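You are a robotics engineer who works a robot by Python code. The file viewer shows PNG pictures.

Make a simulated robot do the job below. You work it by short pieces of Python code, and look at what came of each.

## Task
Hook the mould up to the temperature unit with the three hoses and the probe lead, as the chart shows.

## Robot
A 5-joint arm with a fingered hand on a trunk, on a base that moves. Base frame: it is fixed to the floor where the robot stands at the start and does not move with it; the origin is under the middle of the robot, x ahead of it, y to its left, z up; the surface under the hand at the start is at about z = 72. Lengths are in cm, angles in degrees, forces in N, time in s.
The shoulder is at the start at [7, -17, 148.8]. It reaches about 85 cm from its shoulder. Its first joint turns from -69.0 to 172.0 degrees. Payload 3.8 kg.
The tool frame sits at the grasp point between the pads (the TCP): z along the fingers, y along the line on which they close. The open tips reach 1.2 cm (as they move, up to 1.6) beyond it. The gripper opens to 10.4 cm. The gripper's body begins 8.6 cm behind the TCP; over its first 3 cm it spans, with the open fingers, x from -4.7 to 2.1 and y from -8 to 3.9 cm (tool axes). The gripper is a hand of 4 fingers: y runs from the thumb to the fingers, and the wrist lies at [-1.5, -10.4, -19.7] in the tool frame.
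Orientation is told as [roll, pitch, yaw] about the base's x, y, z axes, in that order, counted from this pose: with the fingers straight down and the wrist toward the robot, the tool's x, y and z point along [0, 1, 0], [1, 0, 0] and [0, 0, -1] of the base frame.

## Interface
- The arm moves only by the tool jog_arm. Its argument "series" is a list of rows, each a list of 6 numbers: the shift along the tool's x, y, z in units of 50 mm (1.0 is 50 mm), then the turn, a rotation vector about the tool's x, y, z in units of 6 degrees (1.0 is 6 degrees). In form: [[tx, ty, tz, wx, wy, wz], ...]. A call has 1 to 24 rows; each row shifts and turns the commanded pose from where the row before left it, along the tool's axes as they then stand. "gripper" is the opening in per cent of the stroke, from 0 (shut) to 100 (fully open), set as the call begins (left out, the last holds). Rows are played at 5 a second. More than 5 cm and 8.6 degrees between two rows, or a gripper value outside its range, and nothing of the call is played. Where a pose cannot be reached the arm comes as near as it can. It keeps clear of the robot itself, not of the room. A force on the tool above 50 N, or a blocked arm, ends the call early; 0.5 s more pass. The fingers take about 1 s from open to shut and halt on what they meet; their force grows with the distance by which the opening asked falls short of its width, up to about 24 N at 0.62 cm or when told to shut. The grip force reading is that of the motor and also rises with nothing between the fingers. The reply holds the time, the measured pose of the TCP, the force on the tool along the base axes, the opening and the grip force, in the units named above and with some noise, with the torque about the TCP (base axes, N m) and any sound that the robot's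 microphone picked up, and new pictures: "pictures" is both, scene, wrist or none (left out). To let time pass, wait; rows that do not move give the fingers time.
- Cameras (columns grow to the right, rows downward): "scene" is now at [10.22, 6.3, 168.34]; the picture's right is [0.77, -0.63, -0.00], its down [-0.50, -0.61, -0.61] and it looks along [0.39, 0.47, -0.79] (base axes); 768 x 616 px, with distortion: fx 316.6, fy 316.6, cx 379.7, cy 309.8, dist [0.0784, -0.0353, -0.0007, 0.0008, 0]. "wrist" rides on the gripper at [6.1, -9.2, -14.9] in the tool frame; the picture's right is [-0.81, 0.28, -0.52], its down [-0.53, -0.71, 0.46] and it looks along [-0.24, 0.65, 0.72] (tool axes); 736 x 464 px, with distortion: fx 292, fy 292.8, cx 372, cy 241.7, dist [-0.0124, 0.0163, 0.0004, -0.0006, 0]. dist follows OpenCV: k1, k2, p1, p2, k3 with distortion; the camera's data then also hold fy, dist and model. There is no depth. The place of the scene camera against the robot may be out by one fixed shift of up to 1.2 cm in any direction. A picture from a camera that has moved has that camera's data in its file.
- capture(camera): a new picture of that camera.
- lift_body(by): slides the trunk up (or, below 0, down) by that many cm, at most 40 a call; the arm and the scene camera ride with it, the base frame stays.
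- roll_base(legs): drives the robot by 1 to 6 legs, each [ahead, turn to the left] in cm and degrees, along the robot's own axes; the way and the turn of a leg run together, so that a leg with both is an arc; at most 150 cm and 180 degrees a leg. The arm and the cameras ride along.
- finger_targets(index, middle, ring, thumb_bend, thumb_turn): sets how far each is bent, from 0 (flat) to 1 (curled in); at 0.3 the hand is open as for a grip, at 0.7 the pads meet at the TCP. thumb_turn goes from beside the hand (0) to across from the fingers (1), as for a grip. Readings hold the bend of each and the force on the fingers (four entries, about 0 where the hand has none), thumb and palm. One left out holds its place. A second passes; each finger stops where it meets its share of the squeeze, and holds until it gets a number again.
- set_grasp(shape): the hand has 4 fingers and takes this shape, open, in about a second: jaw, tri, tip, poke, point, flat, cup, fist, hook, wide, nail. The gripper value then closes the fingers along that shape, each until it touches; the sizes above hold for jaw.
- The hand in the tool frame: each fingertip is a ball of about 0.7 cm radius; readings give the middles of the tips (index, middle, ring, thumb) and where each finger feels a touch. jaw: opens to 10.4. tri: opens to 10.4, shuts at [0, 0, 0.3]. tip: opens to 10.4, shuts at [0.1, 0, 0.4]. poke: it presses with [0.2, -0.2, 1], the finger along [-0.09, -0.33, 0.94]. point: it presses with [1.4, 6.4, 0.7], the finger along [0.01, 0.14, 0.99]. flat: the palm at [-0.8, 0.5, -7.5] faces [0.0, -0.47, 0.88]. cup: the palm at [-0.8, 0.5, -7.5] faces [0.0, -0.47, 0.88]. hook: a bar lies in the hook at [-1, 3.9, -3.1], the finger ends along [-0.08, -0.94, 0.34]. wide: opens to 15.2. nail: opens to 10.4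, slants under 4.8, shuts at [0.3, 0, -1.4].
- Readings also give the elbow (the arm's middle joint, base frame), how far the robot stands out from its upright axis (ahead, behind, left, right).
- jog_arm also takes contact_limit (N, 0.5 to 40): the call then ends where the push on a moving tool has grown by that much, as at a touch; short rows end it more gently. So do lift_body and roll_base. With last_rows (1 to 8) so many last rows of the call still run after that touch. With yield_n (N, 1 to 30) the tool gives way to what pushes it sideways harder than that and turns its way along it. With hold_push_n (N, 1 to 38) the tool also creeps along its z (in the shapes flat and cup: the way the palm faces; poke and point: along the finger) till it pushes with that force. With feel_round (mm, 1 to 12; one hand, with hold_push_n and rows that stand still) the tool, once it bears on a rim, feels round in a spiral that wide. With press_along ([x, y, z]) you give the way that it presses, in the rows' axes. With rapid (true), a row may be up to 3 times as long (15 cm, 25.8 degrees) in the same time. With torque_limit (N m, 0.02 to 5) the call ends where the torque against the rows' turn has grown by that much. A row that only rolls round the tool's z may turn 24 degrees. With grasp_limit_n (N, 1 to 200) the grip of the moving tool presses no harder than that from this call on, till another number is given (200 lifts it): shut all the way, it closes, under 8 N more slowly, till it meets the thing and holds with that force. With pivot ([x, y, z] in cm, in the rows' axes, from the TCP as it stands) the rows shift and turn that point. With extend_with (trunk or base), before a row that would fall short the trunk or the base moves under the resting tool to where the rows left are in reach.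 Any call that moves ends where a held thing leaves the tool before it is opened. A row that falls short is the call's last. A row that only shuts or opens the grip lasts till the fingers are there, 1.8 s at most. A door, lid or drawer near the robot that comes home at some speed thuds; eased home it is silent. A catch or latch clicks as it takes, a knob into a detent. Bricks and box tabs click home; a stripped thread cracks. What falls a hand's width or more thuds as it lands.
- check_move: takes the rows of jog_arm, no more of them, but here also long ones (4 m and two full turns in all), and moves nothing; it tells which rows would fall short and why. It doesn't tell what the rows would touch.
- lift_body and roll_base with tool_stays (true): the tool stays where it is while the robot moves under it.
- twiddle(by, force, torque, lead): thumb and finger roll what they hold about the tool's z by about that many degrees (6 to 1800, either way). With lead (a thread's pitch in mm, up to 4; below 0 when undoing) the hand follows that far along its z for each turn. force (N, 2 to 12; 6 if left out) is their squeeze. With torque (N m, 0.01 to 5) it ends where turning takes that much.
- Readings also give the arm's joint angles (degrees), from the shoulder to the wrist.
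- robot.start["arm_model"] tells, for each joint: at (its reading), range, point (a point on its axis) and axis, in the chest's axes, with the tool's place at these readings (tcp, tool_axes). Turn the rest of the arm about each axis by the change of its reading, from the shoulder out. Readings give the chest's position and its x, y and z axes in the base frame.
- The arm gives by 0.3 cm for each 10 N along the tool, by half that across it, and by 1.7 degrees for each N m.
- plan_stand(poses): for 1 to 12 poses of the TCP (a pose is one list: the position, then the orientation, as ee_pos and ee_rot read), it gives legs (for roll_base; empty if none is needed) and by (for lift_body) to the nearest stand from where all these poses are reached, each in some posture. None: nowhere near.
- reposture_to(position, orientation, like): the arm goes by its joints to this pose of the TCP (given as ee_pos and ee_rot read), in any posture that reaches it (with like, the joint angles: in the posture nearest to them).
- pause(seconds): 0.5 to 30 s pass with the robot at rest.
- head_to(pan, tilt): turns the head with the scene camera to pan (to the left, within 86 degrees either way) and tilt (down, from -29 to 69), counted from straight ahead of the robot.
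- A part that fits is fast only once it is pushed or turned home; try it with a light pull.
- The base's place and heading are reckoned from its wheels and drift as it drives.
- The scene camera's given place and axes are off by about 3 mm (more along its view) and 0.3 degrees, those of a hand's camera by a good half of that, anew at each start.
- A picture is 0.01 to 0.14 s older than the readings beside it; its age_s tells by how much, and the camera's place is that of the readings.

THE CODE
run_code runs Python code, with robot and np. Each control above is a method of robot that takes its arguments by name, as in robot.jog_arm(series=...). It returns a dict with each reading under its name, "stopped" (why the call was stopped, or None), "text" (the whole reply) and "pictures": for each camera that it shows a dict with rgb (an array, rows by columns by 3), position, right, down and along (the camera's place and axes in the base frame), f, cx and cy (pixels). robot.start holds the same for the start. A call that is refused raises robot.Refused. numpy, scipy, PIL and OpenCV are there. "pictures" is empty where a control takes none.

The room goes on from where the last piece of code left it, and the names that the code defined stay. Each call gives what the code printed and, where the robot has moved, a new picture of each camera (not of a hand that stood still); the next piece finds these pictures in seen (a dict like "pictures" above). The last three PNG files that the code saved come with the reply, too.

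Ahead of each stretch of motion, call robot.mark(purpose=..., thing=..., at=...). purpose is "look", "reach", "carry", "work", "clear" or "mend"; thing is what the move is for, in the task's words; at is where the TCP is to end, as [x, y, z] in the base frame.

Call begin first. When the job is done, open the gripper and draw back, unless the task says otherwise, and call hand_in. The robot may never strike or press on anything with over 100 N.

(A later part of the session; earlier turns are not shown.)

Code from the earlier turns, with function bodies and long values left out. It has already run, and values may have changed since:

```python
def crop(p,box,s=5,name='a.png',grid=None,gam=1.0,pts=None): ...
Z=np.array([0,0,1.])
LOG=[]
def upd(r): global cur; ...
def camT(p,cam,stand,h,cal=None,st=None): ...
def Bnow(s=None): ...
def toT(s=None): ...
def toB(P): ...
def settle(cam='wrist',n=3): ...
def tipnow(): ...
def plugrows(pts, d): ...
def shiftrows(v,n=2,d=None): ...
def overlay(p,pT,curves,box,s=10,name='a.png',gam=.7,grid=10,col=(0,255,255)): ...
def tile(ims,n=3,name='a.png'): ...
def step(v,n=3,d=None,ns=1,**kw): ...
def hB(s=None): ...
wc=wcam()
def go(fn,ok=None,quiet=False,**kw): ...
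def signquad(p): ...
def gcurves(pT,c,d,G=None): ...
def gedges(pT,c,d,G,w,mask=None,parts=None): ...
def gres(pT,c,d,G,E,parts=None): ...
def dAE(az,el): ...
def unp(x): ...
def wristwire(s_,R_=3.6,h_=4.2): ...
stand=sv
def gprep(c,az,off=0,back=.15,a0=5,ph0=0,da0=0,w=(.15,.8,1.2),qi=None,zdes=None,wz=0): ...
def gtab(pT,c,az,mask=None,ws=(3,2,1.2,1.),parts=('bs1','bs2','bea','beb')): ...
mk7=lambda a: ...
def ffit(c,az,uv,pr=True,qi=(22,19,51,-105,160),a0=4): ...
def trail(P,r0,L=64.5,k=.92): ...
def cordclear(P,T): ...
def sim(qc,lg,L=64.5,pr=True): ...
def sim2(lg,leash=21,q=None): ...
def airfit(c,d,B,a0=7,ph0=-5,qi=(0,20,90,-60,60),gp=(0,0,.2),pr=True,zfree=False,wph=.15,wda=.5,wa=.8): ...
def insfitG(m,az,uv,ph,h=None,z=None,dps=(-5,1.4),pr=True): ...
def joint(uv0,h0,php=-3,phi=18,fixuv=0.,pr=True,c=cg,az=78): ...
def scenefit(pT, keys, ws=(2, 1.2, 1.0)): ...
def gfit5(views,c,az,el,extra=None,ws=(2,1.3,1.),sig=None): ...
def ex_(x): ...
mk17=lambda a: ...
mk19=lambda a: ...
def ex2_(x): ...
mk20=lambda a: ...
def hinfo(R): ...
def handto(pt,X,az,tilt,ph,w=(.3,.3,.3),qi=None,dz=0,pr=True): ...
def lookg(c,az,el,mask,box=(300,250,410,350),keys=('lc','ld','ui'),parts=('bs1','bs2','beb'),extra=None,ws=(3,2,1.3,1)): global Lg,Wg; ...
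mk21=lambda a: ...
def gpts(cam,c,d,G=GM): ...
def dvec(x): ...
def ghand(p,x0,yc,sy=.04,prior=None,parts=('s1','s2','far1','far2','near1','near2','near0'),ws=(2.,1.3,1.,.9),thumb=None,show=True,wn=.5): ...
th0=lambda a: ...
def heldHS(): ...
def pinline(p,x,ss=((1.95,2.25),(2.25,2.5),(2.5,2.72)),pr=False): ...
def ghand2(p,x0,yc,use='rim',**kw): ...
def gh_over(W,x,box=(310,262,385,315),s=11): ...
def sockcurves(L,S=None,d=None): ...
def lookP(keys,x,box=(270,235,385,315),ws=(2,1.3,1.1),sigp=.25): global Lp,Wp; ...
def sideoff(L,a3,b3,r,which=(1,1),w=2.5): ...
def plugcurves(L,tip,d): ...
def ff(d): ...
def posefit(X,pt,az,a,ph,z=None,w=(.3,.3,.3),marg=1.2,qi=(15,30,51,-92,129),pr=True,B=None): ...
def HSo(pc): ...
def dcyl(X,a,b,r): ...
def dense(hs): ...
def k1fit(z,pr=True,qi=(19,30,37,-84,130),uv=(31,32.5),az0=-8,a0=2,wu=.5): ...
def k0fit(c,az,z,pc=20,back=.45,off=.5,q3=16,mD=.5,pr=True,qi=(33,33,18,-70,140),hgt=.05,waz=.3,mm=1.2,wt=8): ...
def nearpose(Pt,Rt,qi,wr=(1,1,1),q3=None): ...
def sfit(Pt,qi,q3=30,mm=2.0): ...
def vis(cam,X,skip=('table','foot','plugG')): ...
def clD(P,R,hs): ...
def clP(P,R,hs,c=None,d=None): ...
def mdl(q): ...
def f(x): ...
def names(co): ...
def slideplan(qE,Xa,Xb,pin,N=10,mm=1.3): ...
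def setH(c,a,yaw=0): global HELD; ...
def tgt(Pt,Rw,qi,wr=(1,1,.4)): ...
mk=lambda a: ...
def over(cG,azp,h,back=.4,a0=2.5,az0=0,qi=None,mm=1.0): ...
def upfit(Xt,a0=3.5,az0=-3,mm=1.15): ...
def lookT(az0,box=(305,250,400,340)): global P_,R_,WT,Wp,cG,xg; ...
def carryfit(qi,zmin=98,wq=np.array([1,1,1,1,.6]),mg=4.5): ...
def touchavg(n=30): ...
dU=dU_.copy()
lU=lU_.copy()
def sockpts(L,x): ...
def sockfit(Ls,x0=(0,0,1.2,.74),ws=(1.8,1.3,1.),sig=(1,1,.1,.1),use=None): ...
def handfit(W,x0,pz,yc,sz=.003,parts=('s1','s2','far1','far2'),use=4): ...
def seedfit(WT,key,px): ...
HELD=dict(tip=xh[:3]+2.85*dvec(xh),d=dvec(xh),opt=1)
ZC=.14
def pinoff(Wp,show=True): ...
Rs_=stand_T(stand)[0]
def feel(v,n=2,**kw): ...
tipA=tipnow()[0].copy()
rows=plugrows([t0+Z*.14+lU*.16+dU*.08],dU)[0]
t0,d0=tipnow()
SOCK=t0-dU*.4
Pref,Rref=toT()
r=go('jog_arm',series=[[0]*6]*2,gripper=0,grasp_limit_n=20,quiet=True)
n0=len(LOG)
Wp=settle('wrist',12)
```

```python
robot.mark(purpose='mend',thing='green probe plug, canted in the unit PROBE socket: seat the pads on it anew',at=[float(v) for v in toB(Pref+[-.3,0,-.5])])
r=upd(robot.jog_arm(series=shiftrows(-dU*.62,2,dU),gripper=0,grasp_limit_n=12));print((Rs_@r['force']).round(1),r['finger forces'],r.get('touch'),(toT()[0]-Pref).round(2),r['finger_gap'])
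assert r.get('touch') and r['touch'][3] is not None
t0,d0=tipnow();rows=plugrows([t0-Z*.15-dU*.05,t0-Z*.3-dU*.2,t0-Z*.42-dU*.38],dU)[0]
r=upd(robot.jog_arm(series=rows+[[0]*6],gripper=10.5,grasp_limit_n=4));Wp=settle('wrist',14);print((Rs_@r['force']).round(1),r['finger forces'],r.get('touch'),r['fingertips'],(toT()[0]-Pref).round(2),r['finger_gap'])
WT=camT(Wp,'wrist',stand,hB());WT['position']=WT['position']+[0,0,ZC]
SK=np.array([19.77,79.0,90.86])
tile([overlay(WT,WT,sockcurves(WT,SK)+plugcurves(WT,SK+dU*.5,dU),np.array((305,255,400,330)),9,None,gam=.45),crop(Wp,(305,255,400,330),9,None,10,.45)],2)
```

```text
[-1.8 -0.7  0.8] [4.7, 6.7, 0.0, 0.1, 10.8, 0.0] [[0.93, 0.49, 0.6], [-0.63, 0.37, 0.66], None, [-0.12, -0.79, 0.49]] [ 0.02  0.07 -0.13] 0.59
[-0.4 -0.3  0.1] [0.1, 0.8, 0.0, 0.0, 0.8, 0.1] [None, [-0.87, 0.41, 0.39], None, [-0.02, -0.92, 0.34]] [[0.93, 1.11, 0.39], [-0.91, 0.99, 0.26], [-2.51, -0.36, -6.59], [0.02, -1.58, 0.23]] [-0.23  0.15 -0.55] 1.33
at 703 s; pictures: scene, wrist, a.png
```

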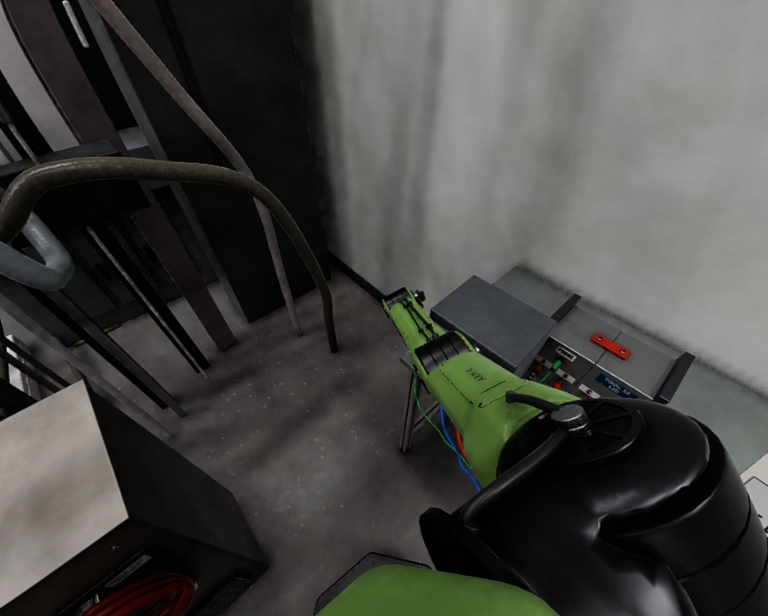

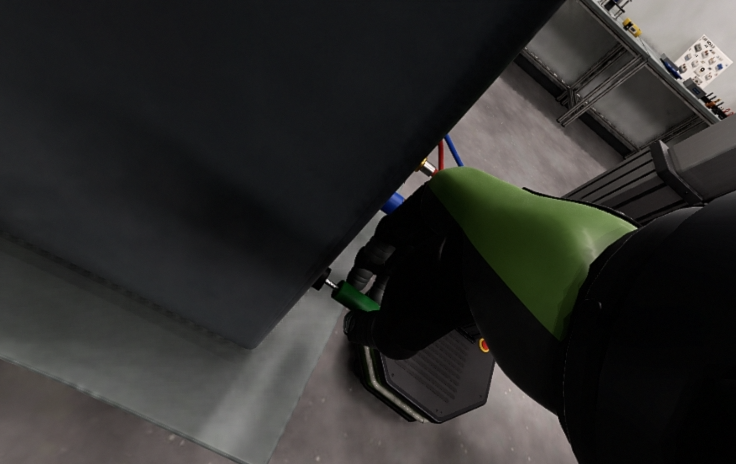

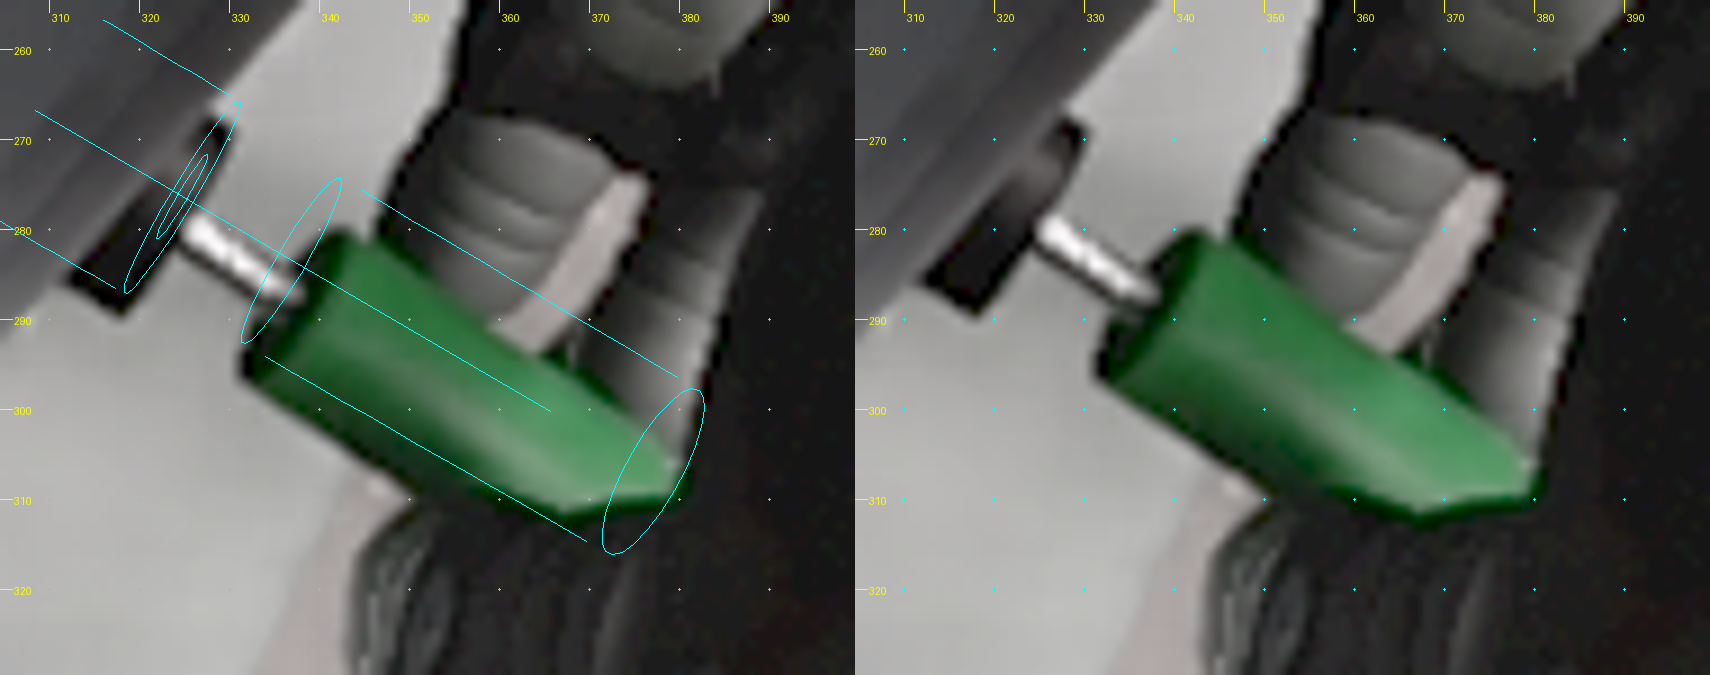

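```python
t0,d0=tipnow();rows=plugrows([t0-Z*.1+dU*.02,t0-Z*.22+dU*.04],dU)[0]
r=upd(robot.jog_arm(series=rows+[[0]*6]));print((Rs_@r['force']).round(1),r['finger forces'],r.get('touch'),(toT()[0]-Pref).round(2))
r=upd(robot.jog_arm(series=[[0]*6]*3,gripper=0,grasp_limit_n=8));Wp=settle('wrist',20);print((Rs_@np.array(r.get('mean force',r['force']))).round(1),r['finger forces'],r.get('touch'),r['fingertips'],(toT()[0]-Pref).round(2),r['finger_gap'])
def showP(Wp,x=None):
    ims=[crop(Wp,(305,255,400,330),9,None,10,.45)]
    if x is not None:
        cam=dict(wc);cam['rgb']=Wp['rgb'];S_=gpts(cam,x[:3],dvec(x));ims.append(overlay(cam,cam,gh_over(Wp,x)+[S_['near1'],S_['near2'],S_['near0']],np.array((305,255,400,330)),9,None,gam=.45))
    tile(ims,len(ims))
showP(Wp,np.array([.1,-.2,.25,.05,-.07]))
```

```text
[-0.6  0.   0.7] [1.3, 1.3, 0.0, 0.1, 2.7, 0.1] [[0.98, 0.39, 0.34], [-0.86, 0.39, 0.38], None, [0.04, -0.83, 0.33]] [-0.29 -0.11 -0.78]
[-0.1 -0.3  1.6] [3.7, 3.6, 0.0, 0.1, 7.6, 0.0] [[0.95, 0.4, 0.27], [-0.91, 0.34, 0.45], None, [0.02, -0.77, 0.24]] [[0.95, 0.86, 0.45], [-0.93, 0.89, 0.27], [-2.46, -0.37, -6.48], [-0.04, -1.37, 0.2]] [-0.04 -0.13 -0.8 ] 1.06
at 705 s; pictures: scene, wrist, a.png
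```

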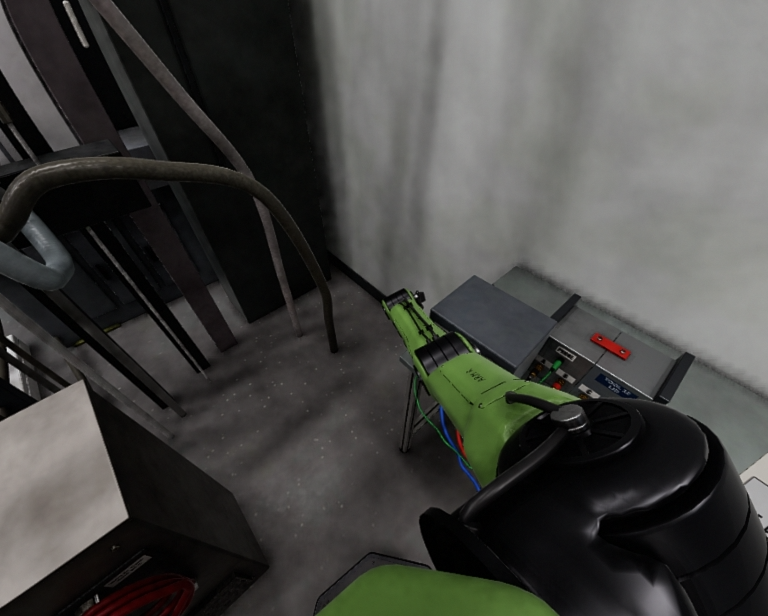

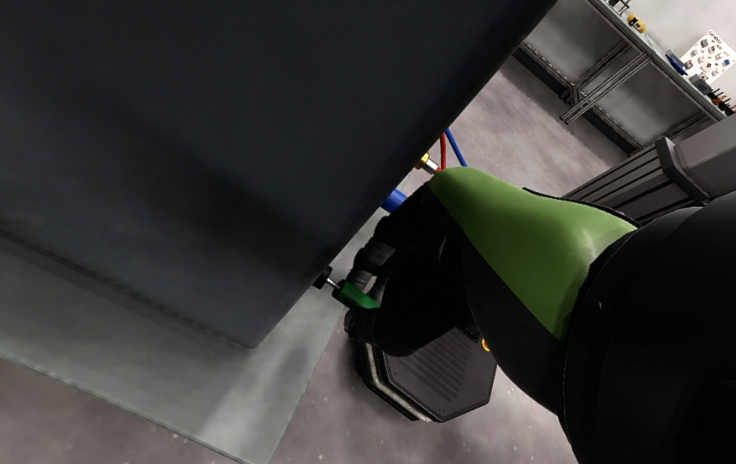

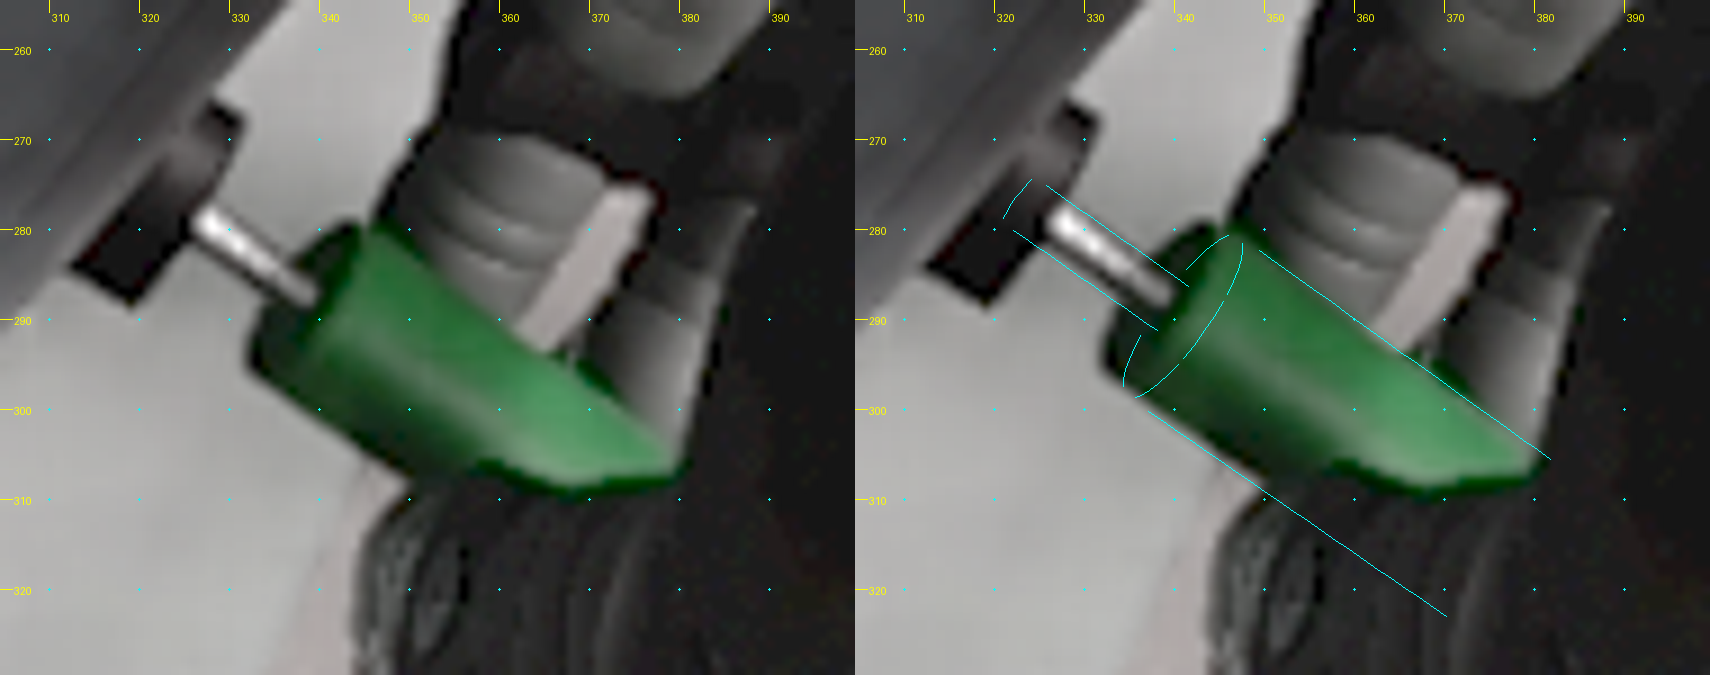

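```python
robot.mark(purpose='work',thing='green probe plug, press home in the unit PROBE socket',at=[float(v) for v in toB(Pref+dU*.9-[0,0,.3])])
Wp=feel(Z*.5+dU*.2+lU*.05,4);print((toT()[0]-Pref).round(2))
def showA(Wp,dep=.5):
    WT=camT(Wp,'wrist',stand,hB());WT['position']=WT['position']+[0,0,ZC]
    so=sideoff(WT,SK+dU*.03,SK+dU*.2,.75,w=4.5);print(so);mS=SK+lU*so[1][1]
    tile([overlay(WT,WT,sockcurves(WT,mS)+plugcurves(WT,mS+dU*dep,dU),np.array((305,255,400,330)),9,None,gam=.45),crop(Wp,(305,255,400,330),9,None,10,.45)],2)
showA(Wp)
```

```text
F [-2.8 -0.7 -1.3] M [-0.    0.03  0.01] tip [ 0.19 -0.04 -0.55] dir [-0.     0.001 -0.001] None [3.6, 4.0, 0.0, 0.1, 6.7, 0.1] [[0.89, 0.46, 0.28], [-0.91, 0.33, 0.38], None, [0.02, -0.82, 0.26]]
[-0.21 -0.06 -0.54]
[(-1, 0.018, 114), (1, 0.024, 101)]
at 706 s; pictures: scene, wrist, a.png
```

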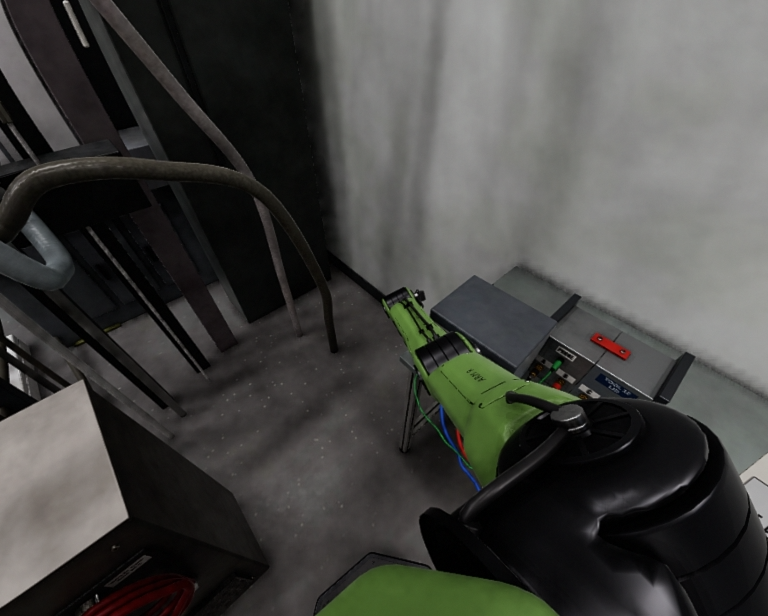

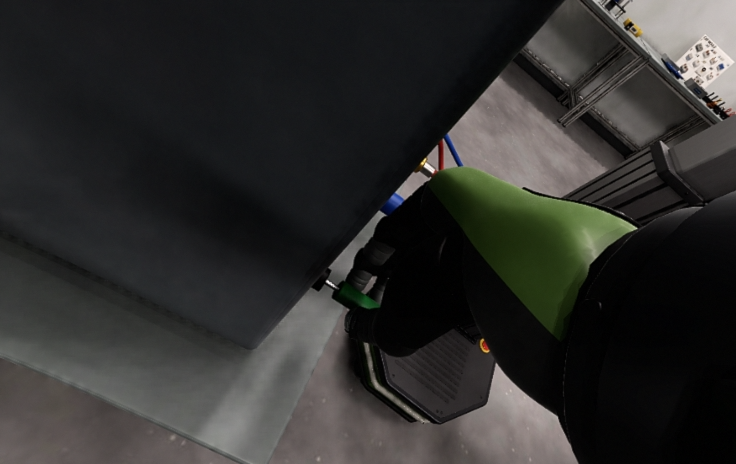

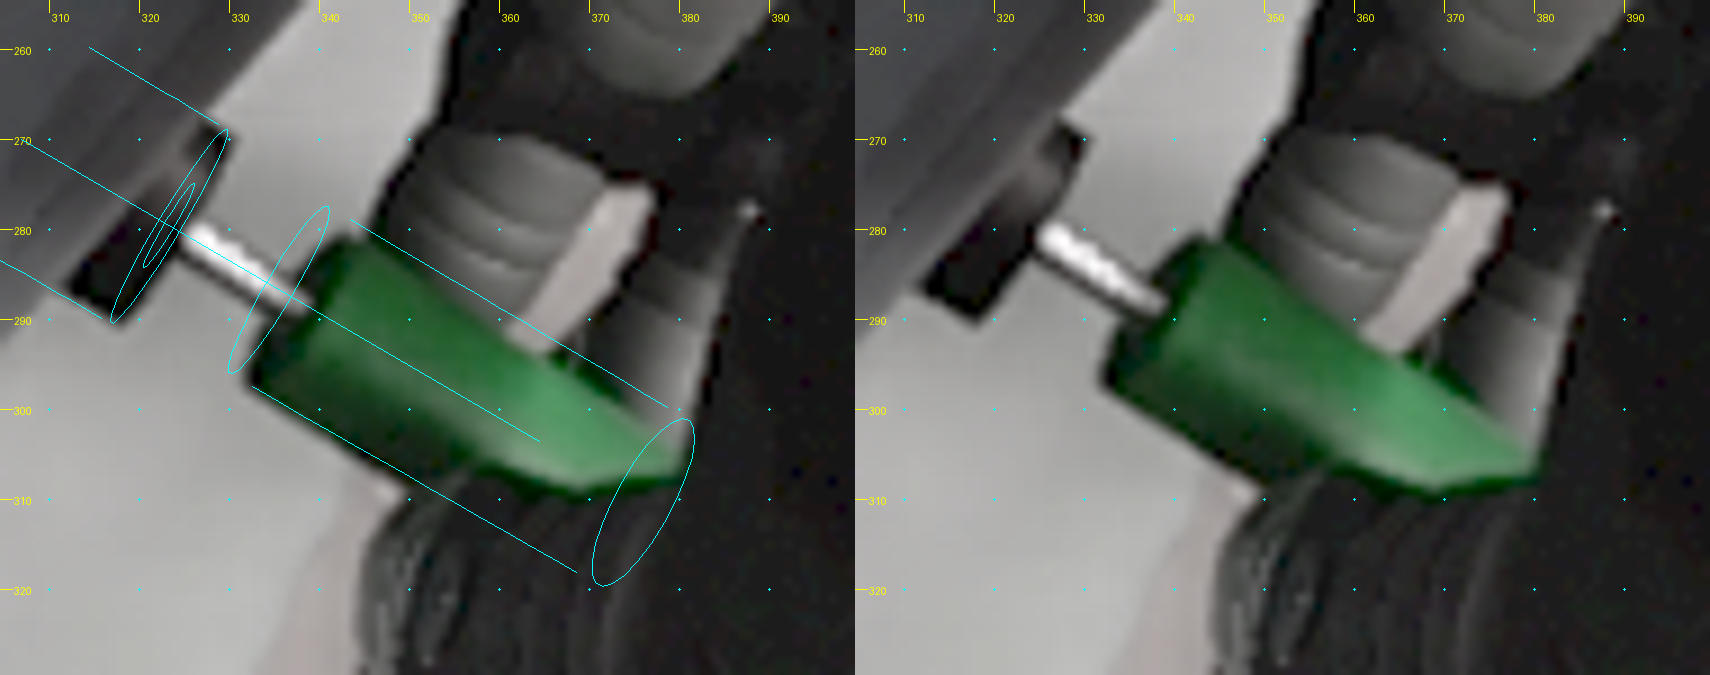

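```python
Wp=feel(Z*.33-lU*.04,3);print((toT()[0]-Pref).round(2));showA(Wp,.4)
```

```text
F [-3.5 -0.7 -1.6] M [ 0.01 -0.    0.02] tip [0.38 0.01 0.01] dir [-0.     0.004 -0.002] None [3.6, 3.9, 0.0, 0.1, 6.3, 0.0] [[0.86, 0.51, 0.49], [-0.9, 0.4, 0.39], None, [-0.1, -0.89, 0.27]]
[-0.02 -0.02  0.02]
[(-1, -0.093, 90), (1, -0.078, 89)]
at 707 s; pictures: scene, wrist, a.png
```

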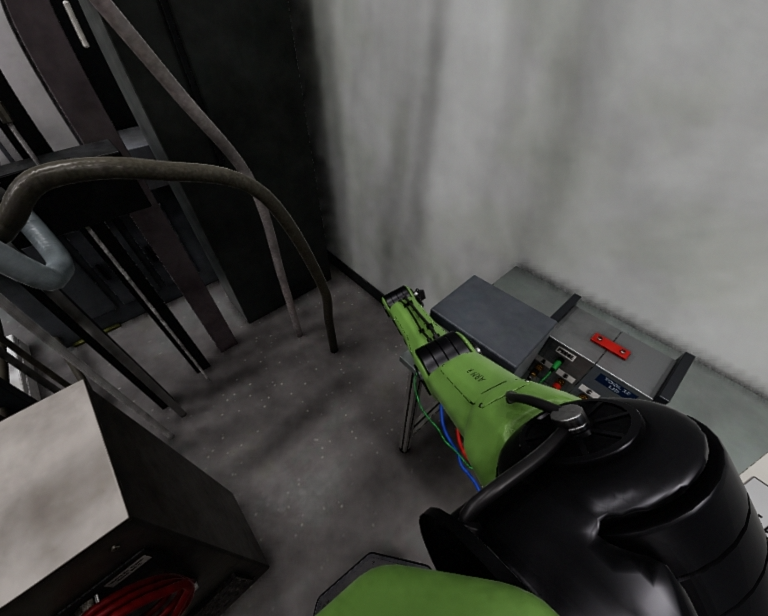

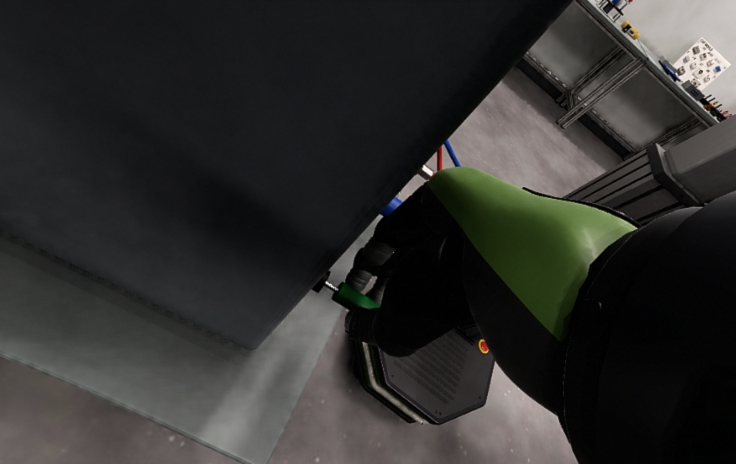

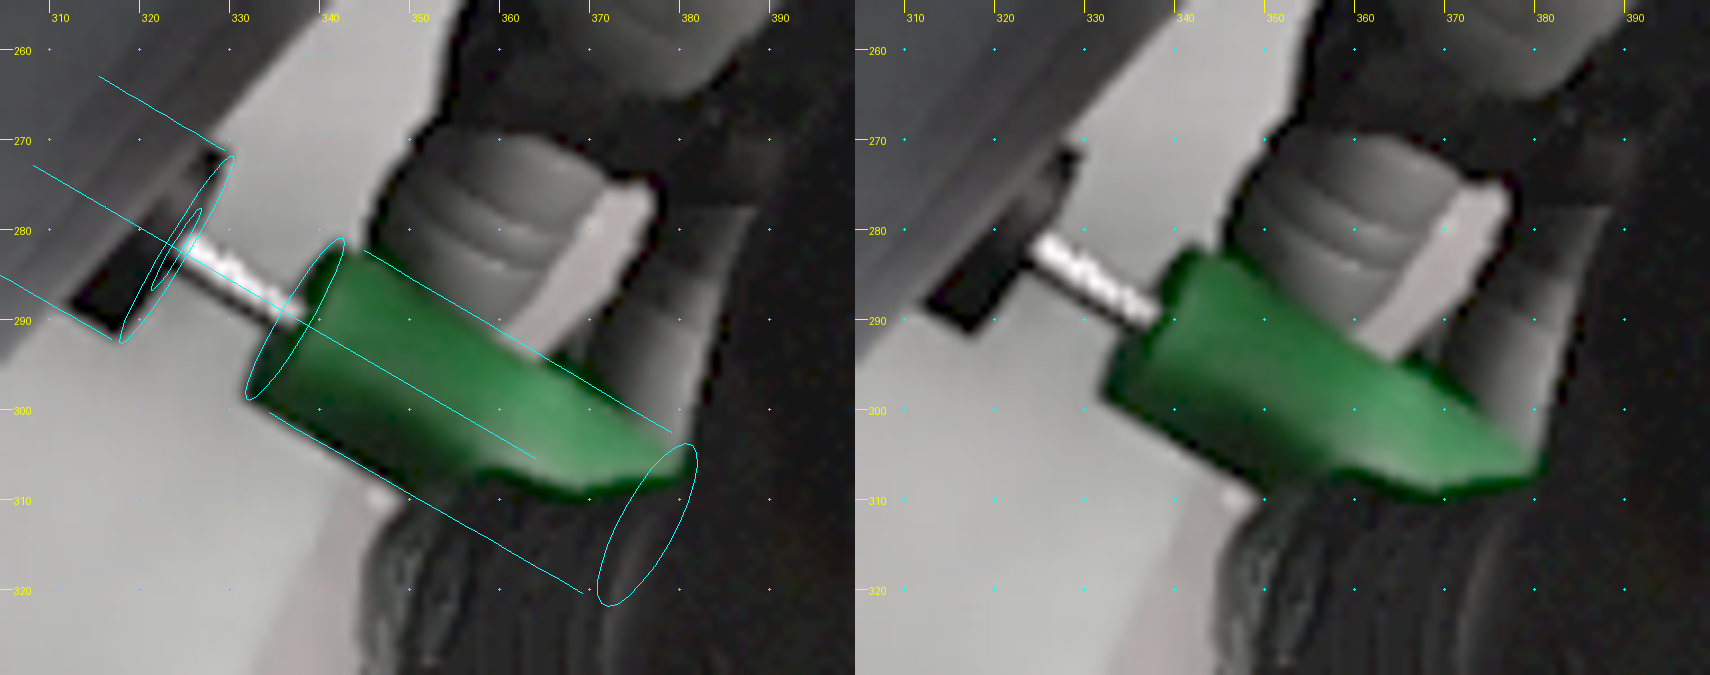

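```python
r=upd(robot.jog_arm(series=[[0]*6],gripper=0,grasp_limit_n=18));print((Rs_@r['force']).round(1),r['finger forces'],r.get('touch'),r['fingertips'])
rows=shiftrows(dU*.55-lU*.1,4,dU);r=upd(robot.jog_arm(series=rows,contact_limit=12));Wp=settle('wrist',14)
F=Rs_@r['force'];print(r['stopped'],r.get('heard'),F.round(1),(Rs_@r['torque']-np.cross((SOCK-toT()[0])/100,F)).round(2),r['finger forces'],r.get('touch'),r['fingertips'],(toT()[0]-Pref).round(2))
showA(Wp,.7)
```

```text
[-2.8 -1.  -1.3] [7.3, 8.4, 0.0, 0.0, 15.2, 0.0] [[0.77, 0.46, 0.46], [-0.74, 0.31, 0.4], None, [-0.05, -0.82, 0.31]] [[0.82, 0.89, 0.42], [-0.81, 0.87, 0.37], [-2.46, -0.37, -6.48], [-0.05, -1.34, 0.3]]
None None [-4.9  0.3 -1.2] [-0.   -0.02 -0.01] [7.8, 8.2, 0.1, 0.0, 16.4, 0.1] [[0.82, 0.38, 0.54], [-1.05, 0.4, 0.43], None, [-0.15, -0.85, 0.34]] [[0.82, 0.89, 0.42], [-1.02, 0.82, 0.27], [-2.46, -0.37, -6.48], [-0.18, -1.3, 0.29]] [ 0.26 -0.01 -0.11]
[(-1, -0.021, 3), (1, 0.012, 6)]
at 709 s; pictures: scene, wrist, a.png
```

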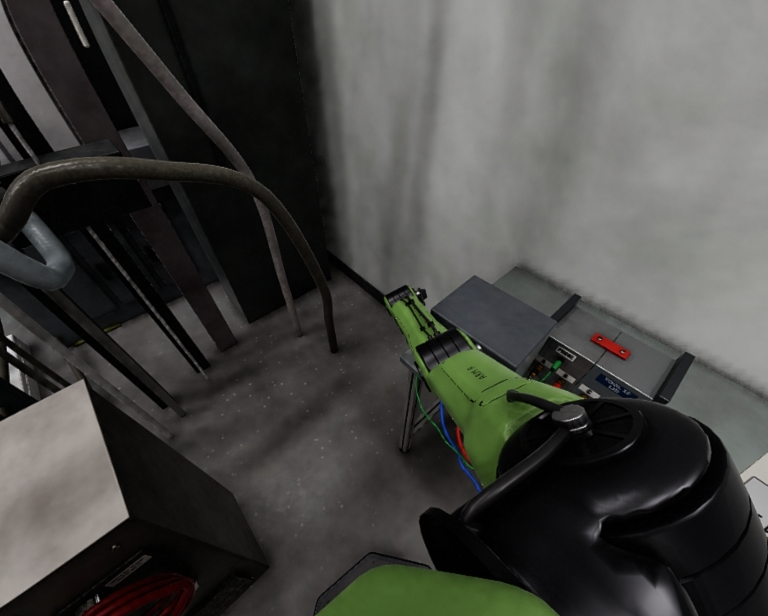

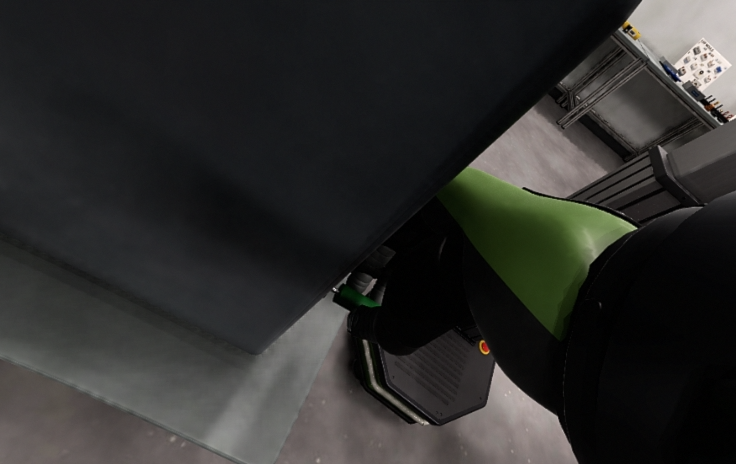

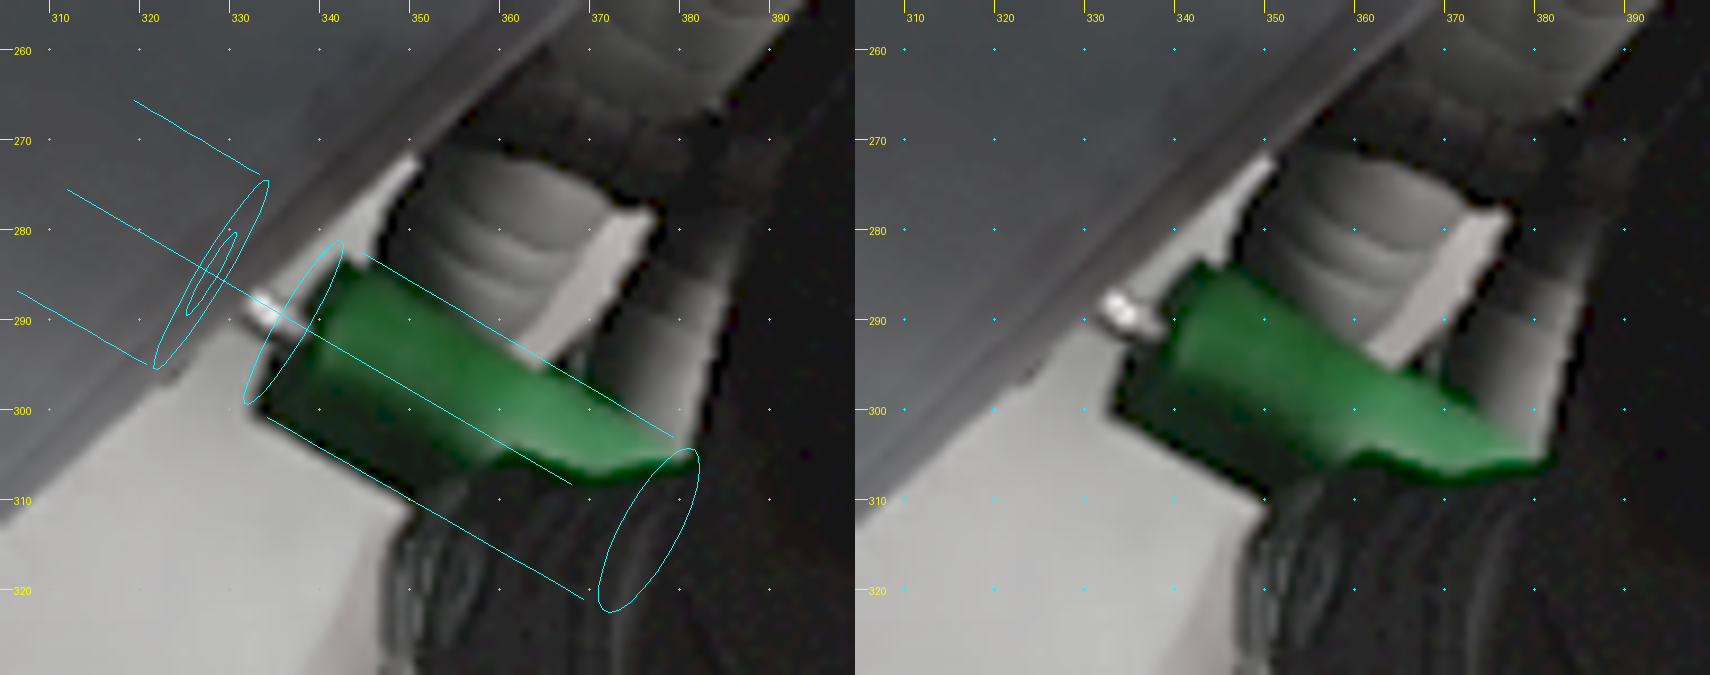

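```python
def push(v,n=4,lim=14):
    rows=shiftrows(np.array(v),n,dU);r=upd(robot.jog_arm(series=rows,contact_limit=lim));W_=settle('wrist',14)
    F=Rs_@r['force'];print(r['stopped'],r.get('heard'),'F',F.round(1),'M',(Rs_@r['torque']-np.cross((SOCK-toT()[0])/100,F)).round(2),r['finger forces'],r.get('touch'),r['fingertips'],'dTCP',(toT()[0]-Pref).round(2),cur.q.round(1));return W_
Wp=push(dU*.75-Z*.04,5,14)
crop(Wp,(305,255,400,330),10,'a.png',10,.45)
```

```text
None None F [-13.6  -1.9   0.2] M [-0.02 -0.01 -0.04] [8.4, 8.6, 0.0, 0.1, 16.9, 0.0] [[0.82, 0.35, 0.48], [-0.97, 0.45, 0.52], None, [-0.26, -0.79, 0.29]] [[0.82, 0.89, 0.42], [-1.02, 0.82, 0.27], [-2.46, -0.37, -6.48], [-0.18, -1.27, 0.18]] dTCP [ 0.75 -0.17  0.04] [ 38.1  22.4  27.2 -95.5 152.3]
at 710 s; pictures: scene, wrist, a.png
```

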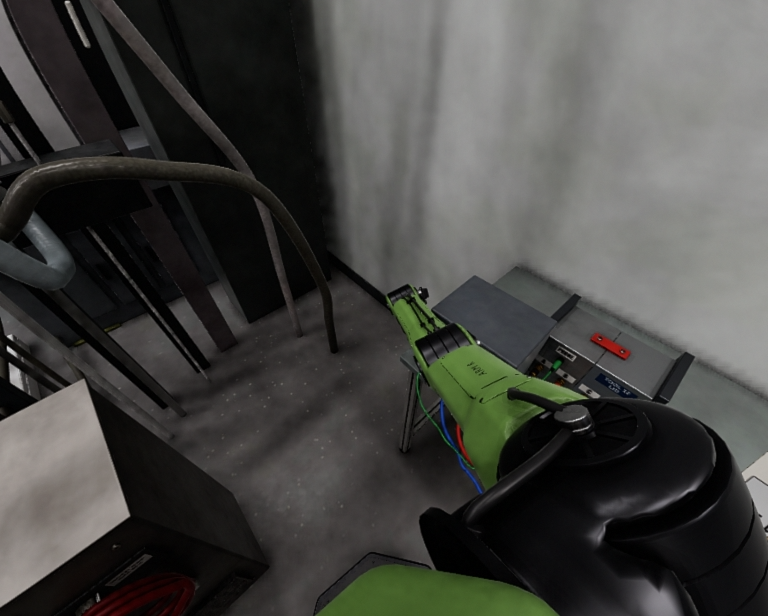

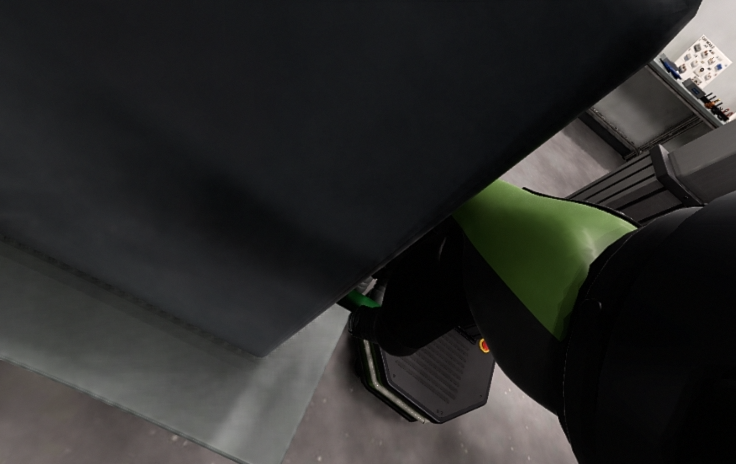

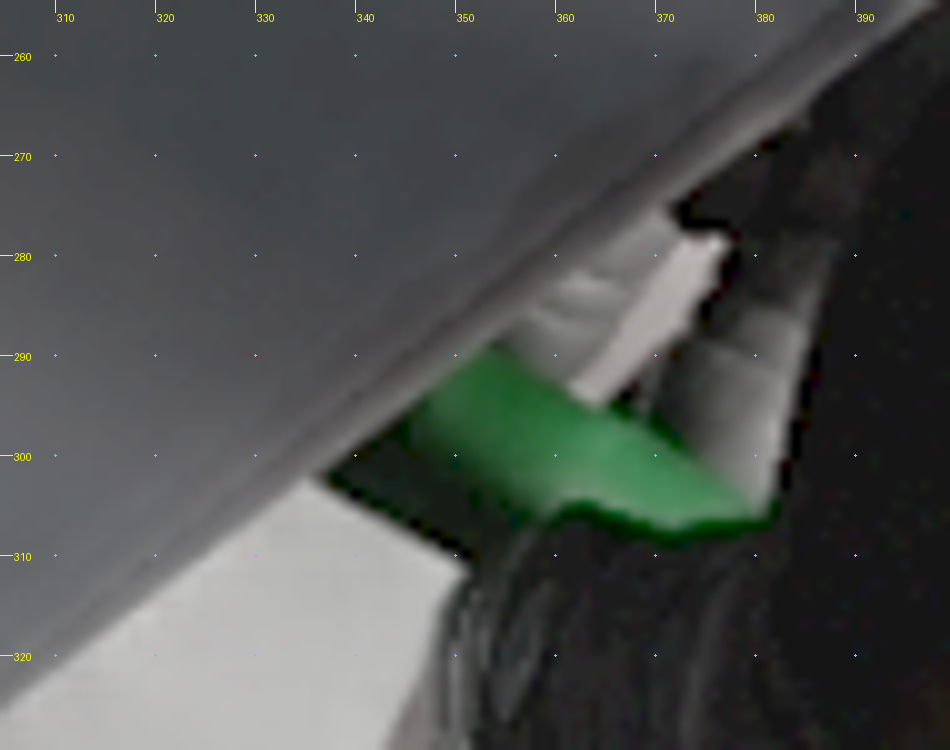

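```python
Wp=push(dU*.5-lU*.04,4,10)
crop(Wp,(305,255,400,330),10,'a.png',10,.45)
```

```text
None snap F [-16.2  -2.1   2.4] M [ 0.01 -0.03 -0.04] [8.9, 8.6, 0.0, 0.1, 17.0, 0.0] [[0.85, 0.39, 0.52], [-1.02, 0.38, 0.41], None, [-0.24, -0.75, 0.45]] [[0.82, 0.89, 0.42], [-1.02, 0.82, 0.27], [-2.46, -0.37, -6.48], [-0.17, -1.3, 0.28]] dTCP [ 1.12 -0.13  0.09] [ 38.1  22.7  27.  -94.8 152.1]
at 711 s; pictures: scene, wrist, a.png
```

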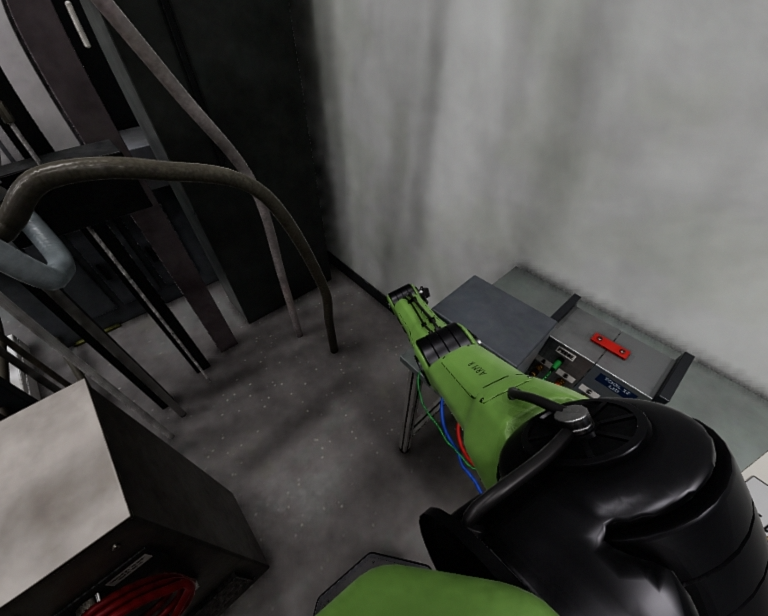

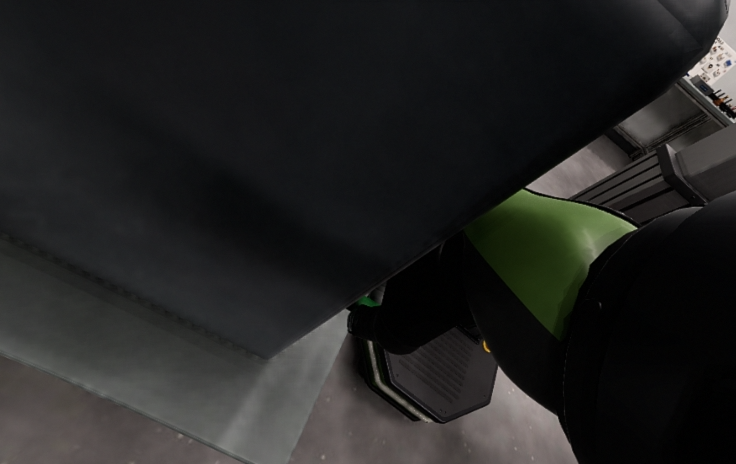

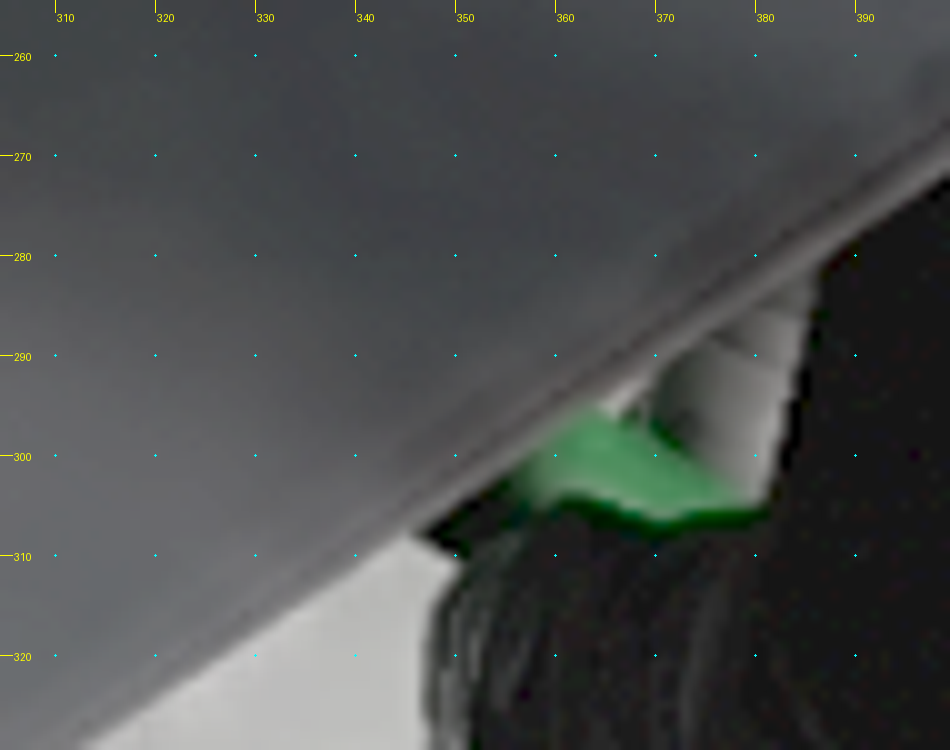

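```python
rows=shiftrows(-dU*1.2+Z*.08,4,dU);r=upd(robot.jog_arm(series=rows+[[0]*6]*2));Wp=settle('wrist',10)
print(r['stopped'],r.get('heard'),'F',(Rs_@np.array(r.get('mean force',r['force']))).round(1),r['finger forces'],r.get('touch'),'dTCP',(toT()[0]-Pref).round(2))
crop(Wp,(305,255,400,330),10,'a.png',10,.45)
```

```text
None None F [ 2.2  2.  -0.1] [6.6, 7.2, 0.0, 0.0, 16.5, 0.0] [[0.8, 0.37, 0.51], [-0.98, 0.35, 0.4], None, [-0.02, -0.88, 0.41]] dTCP [ 0.91 -0.13 -0.04]
at 713 s; pictures: scene, wrist, a.png
```

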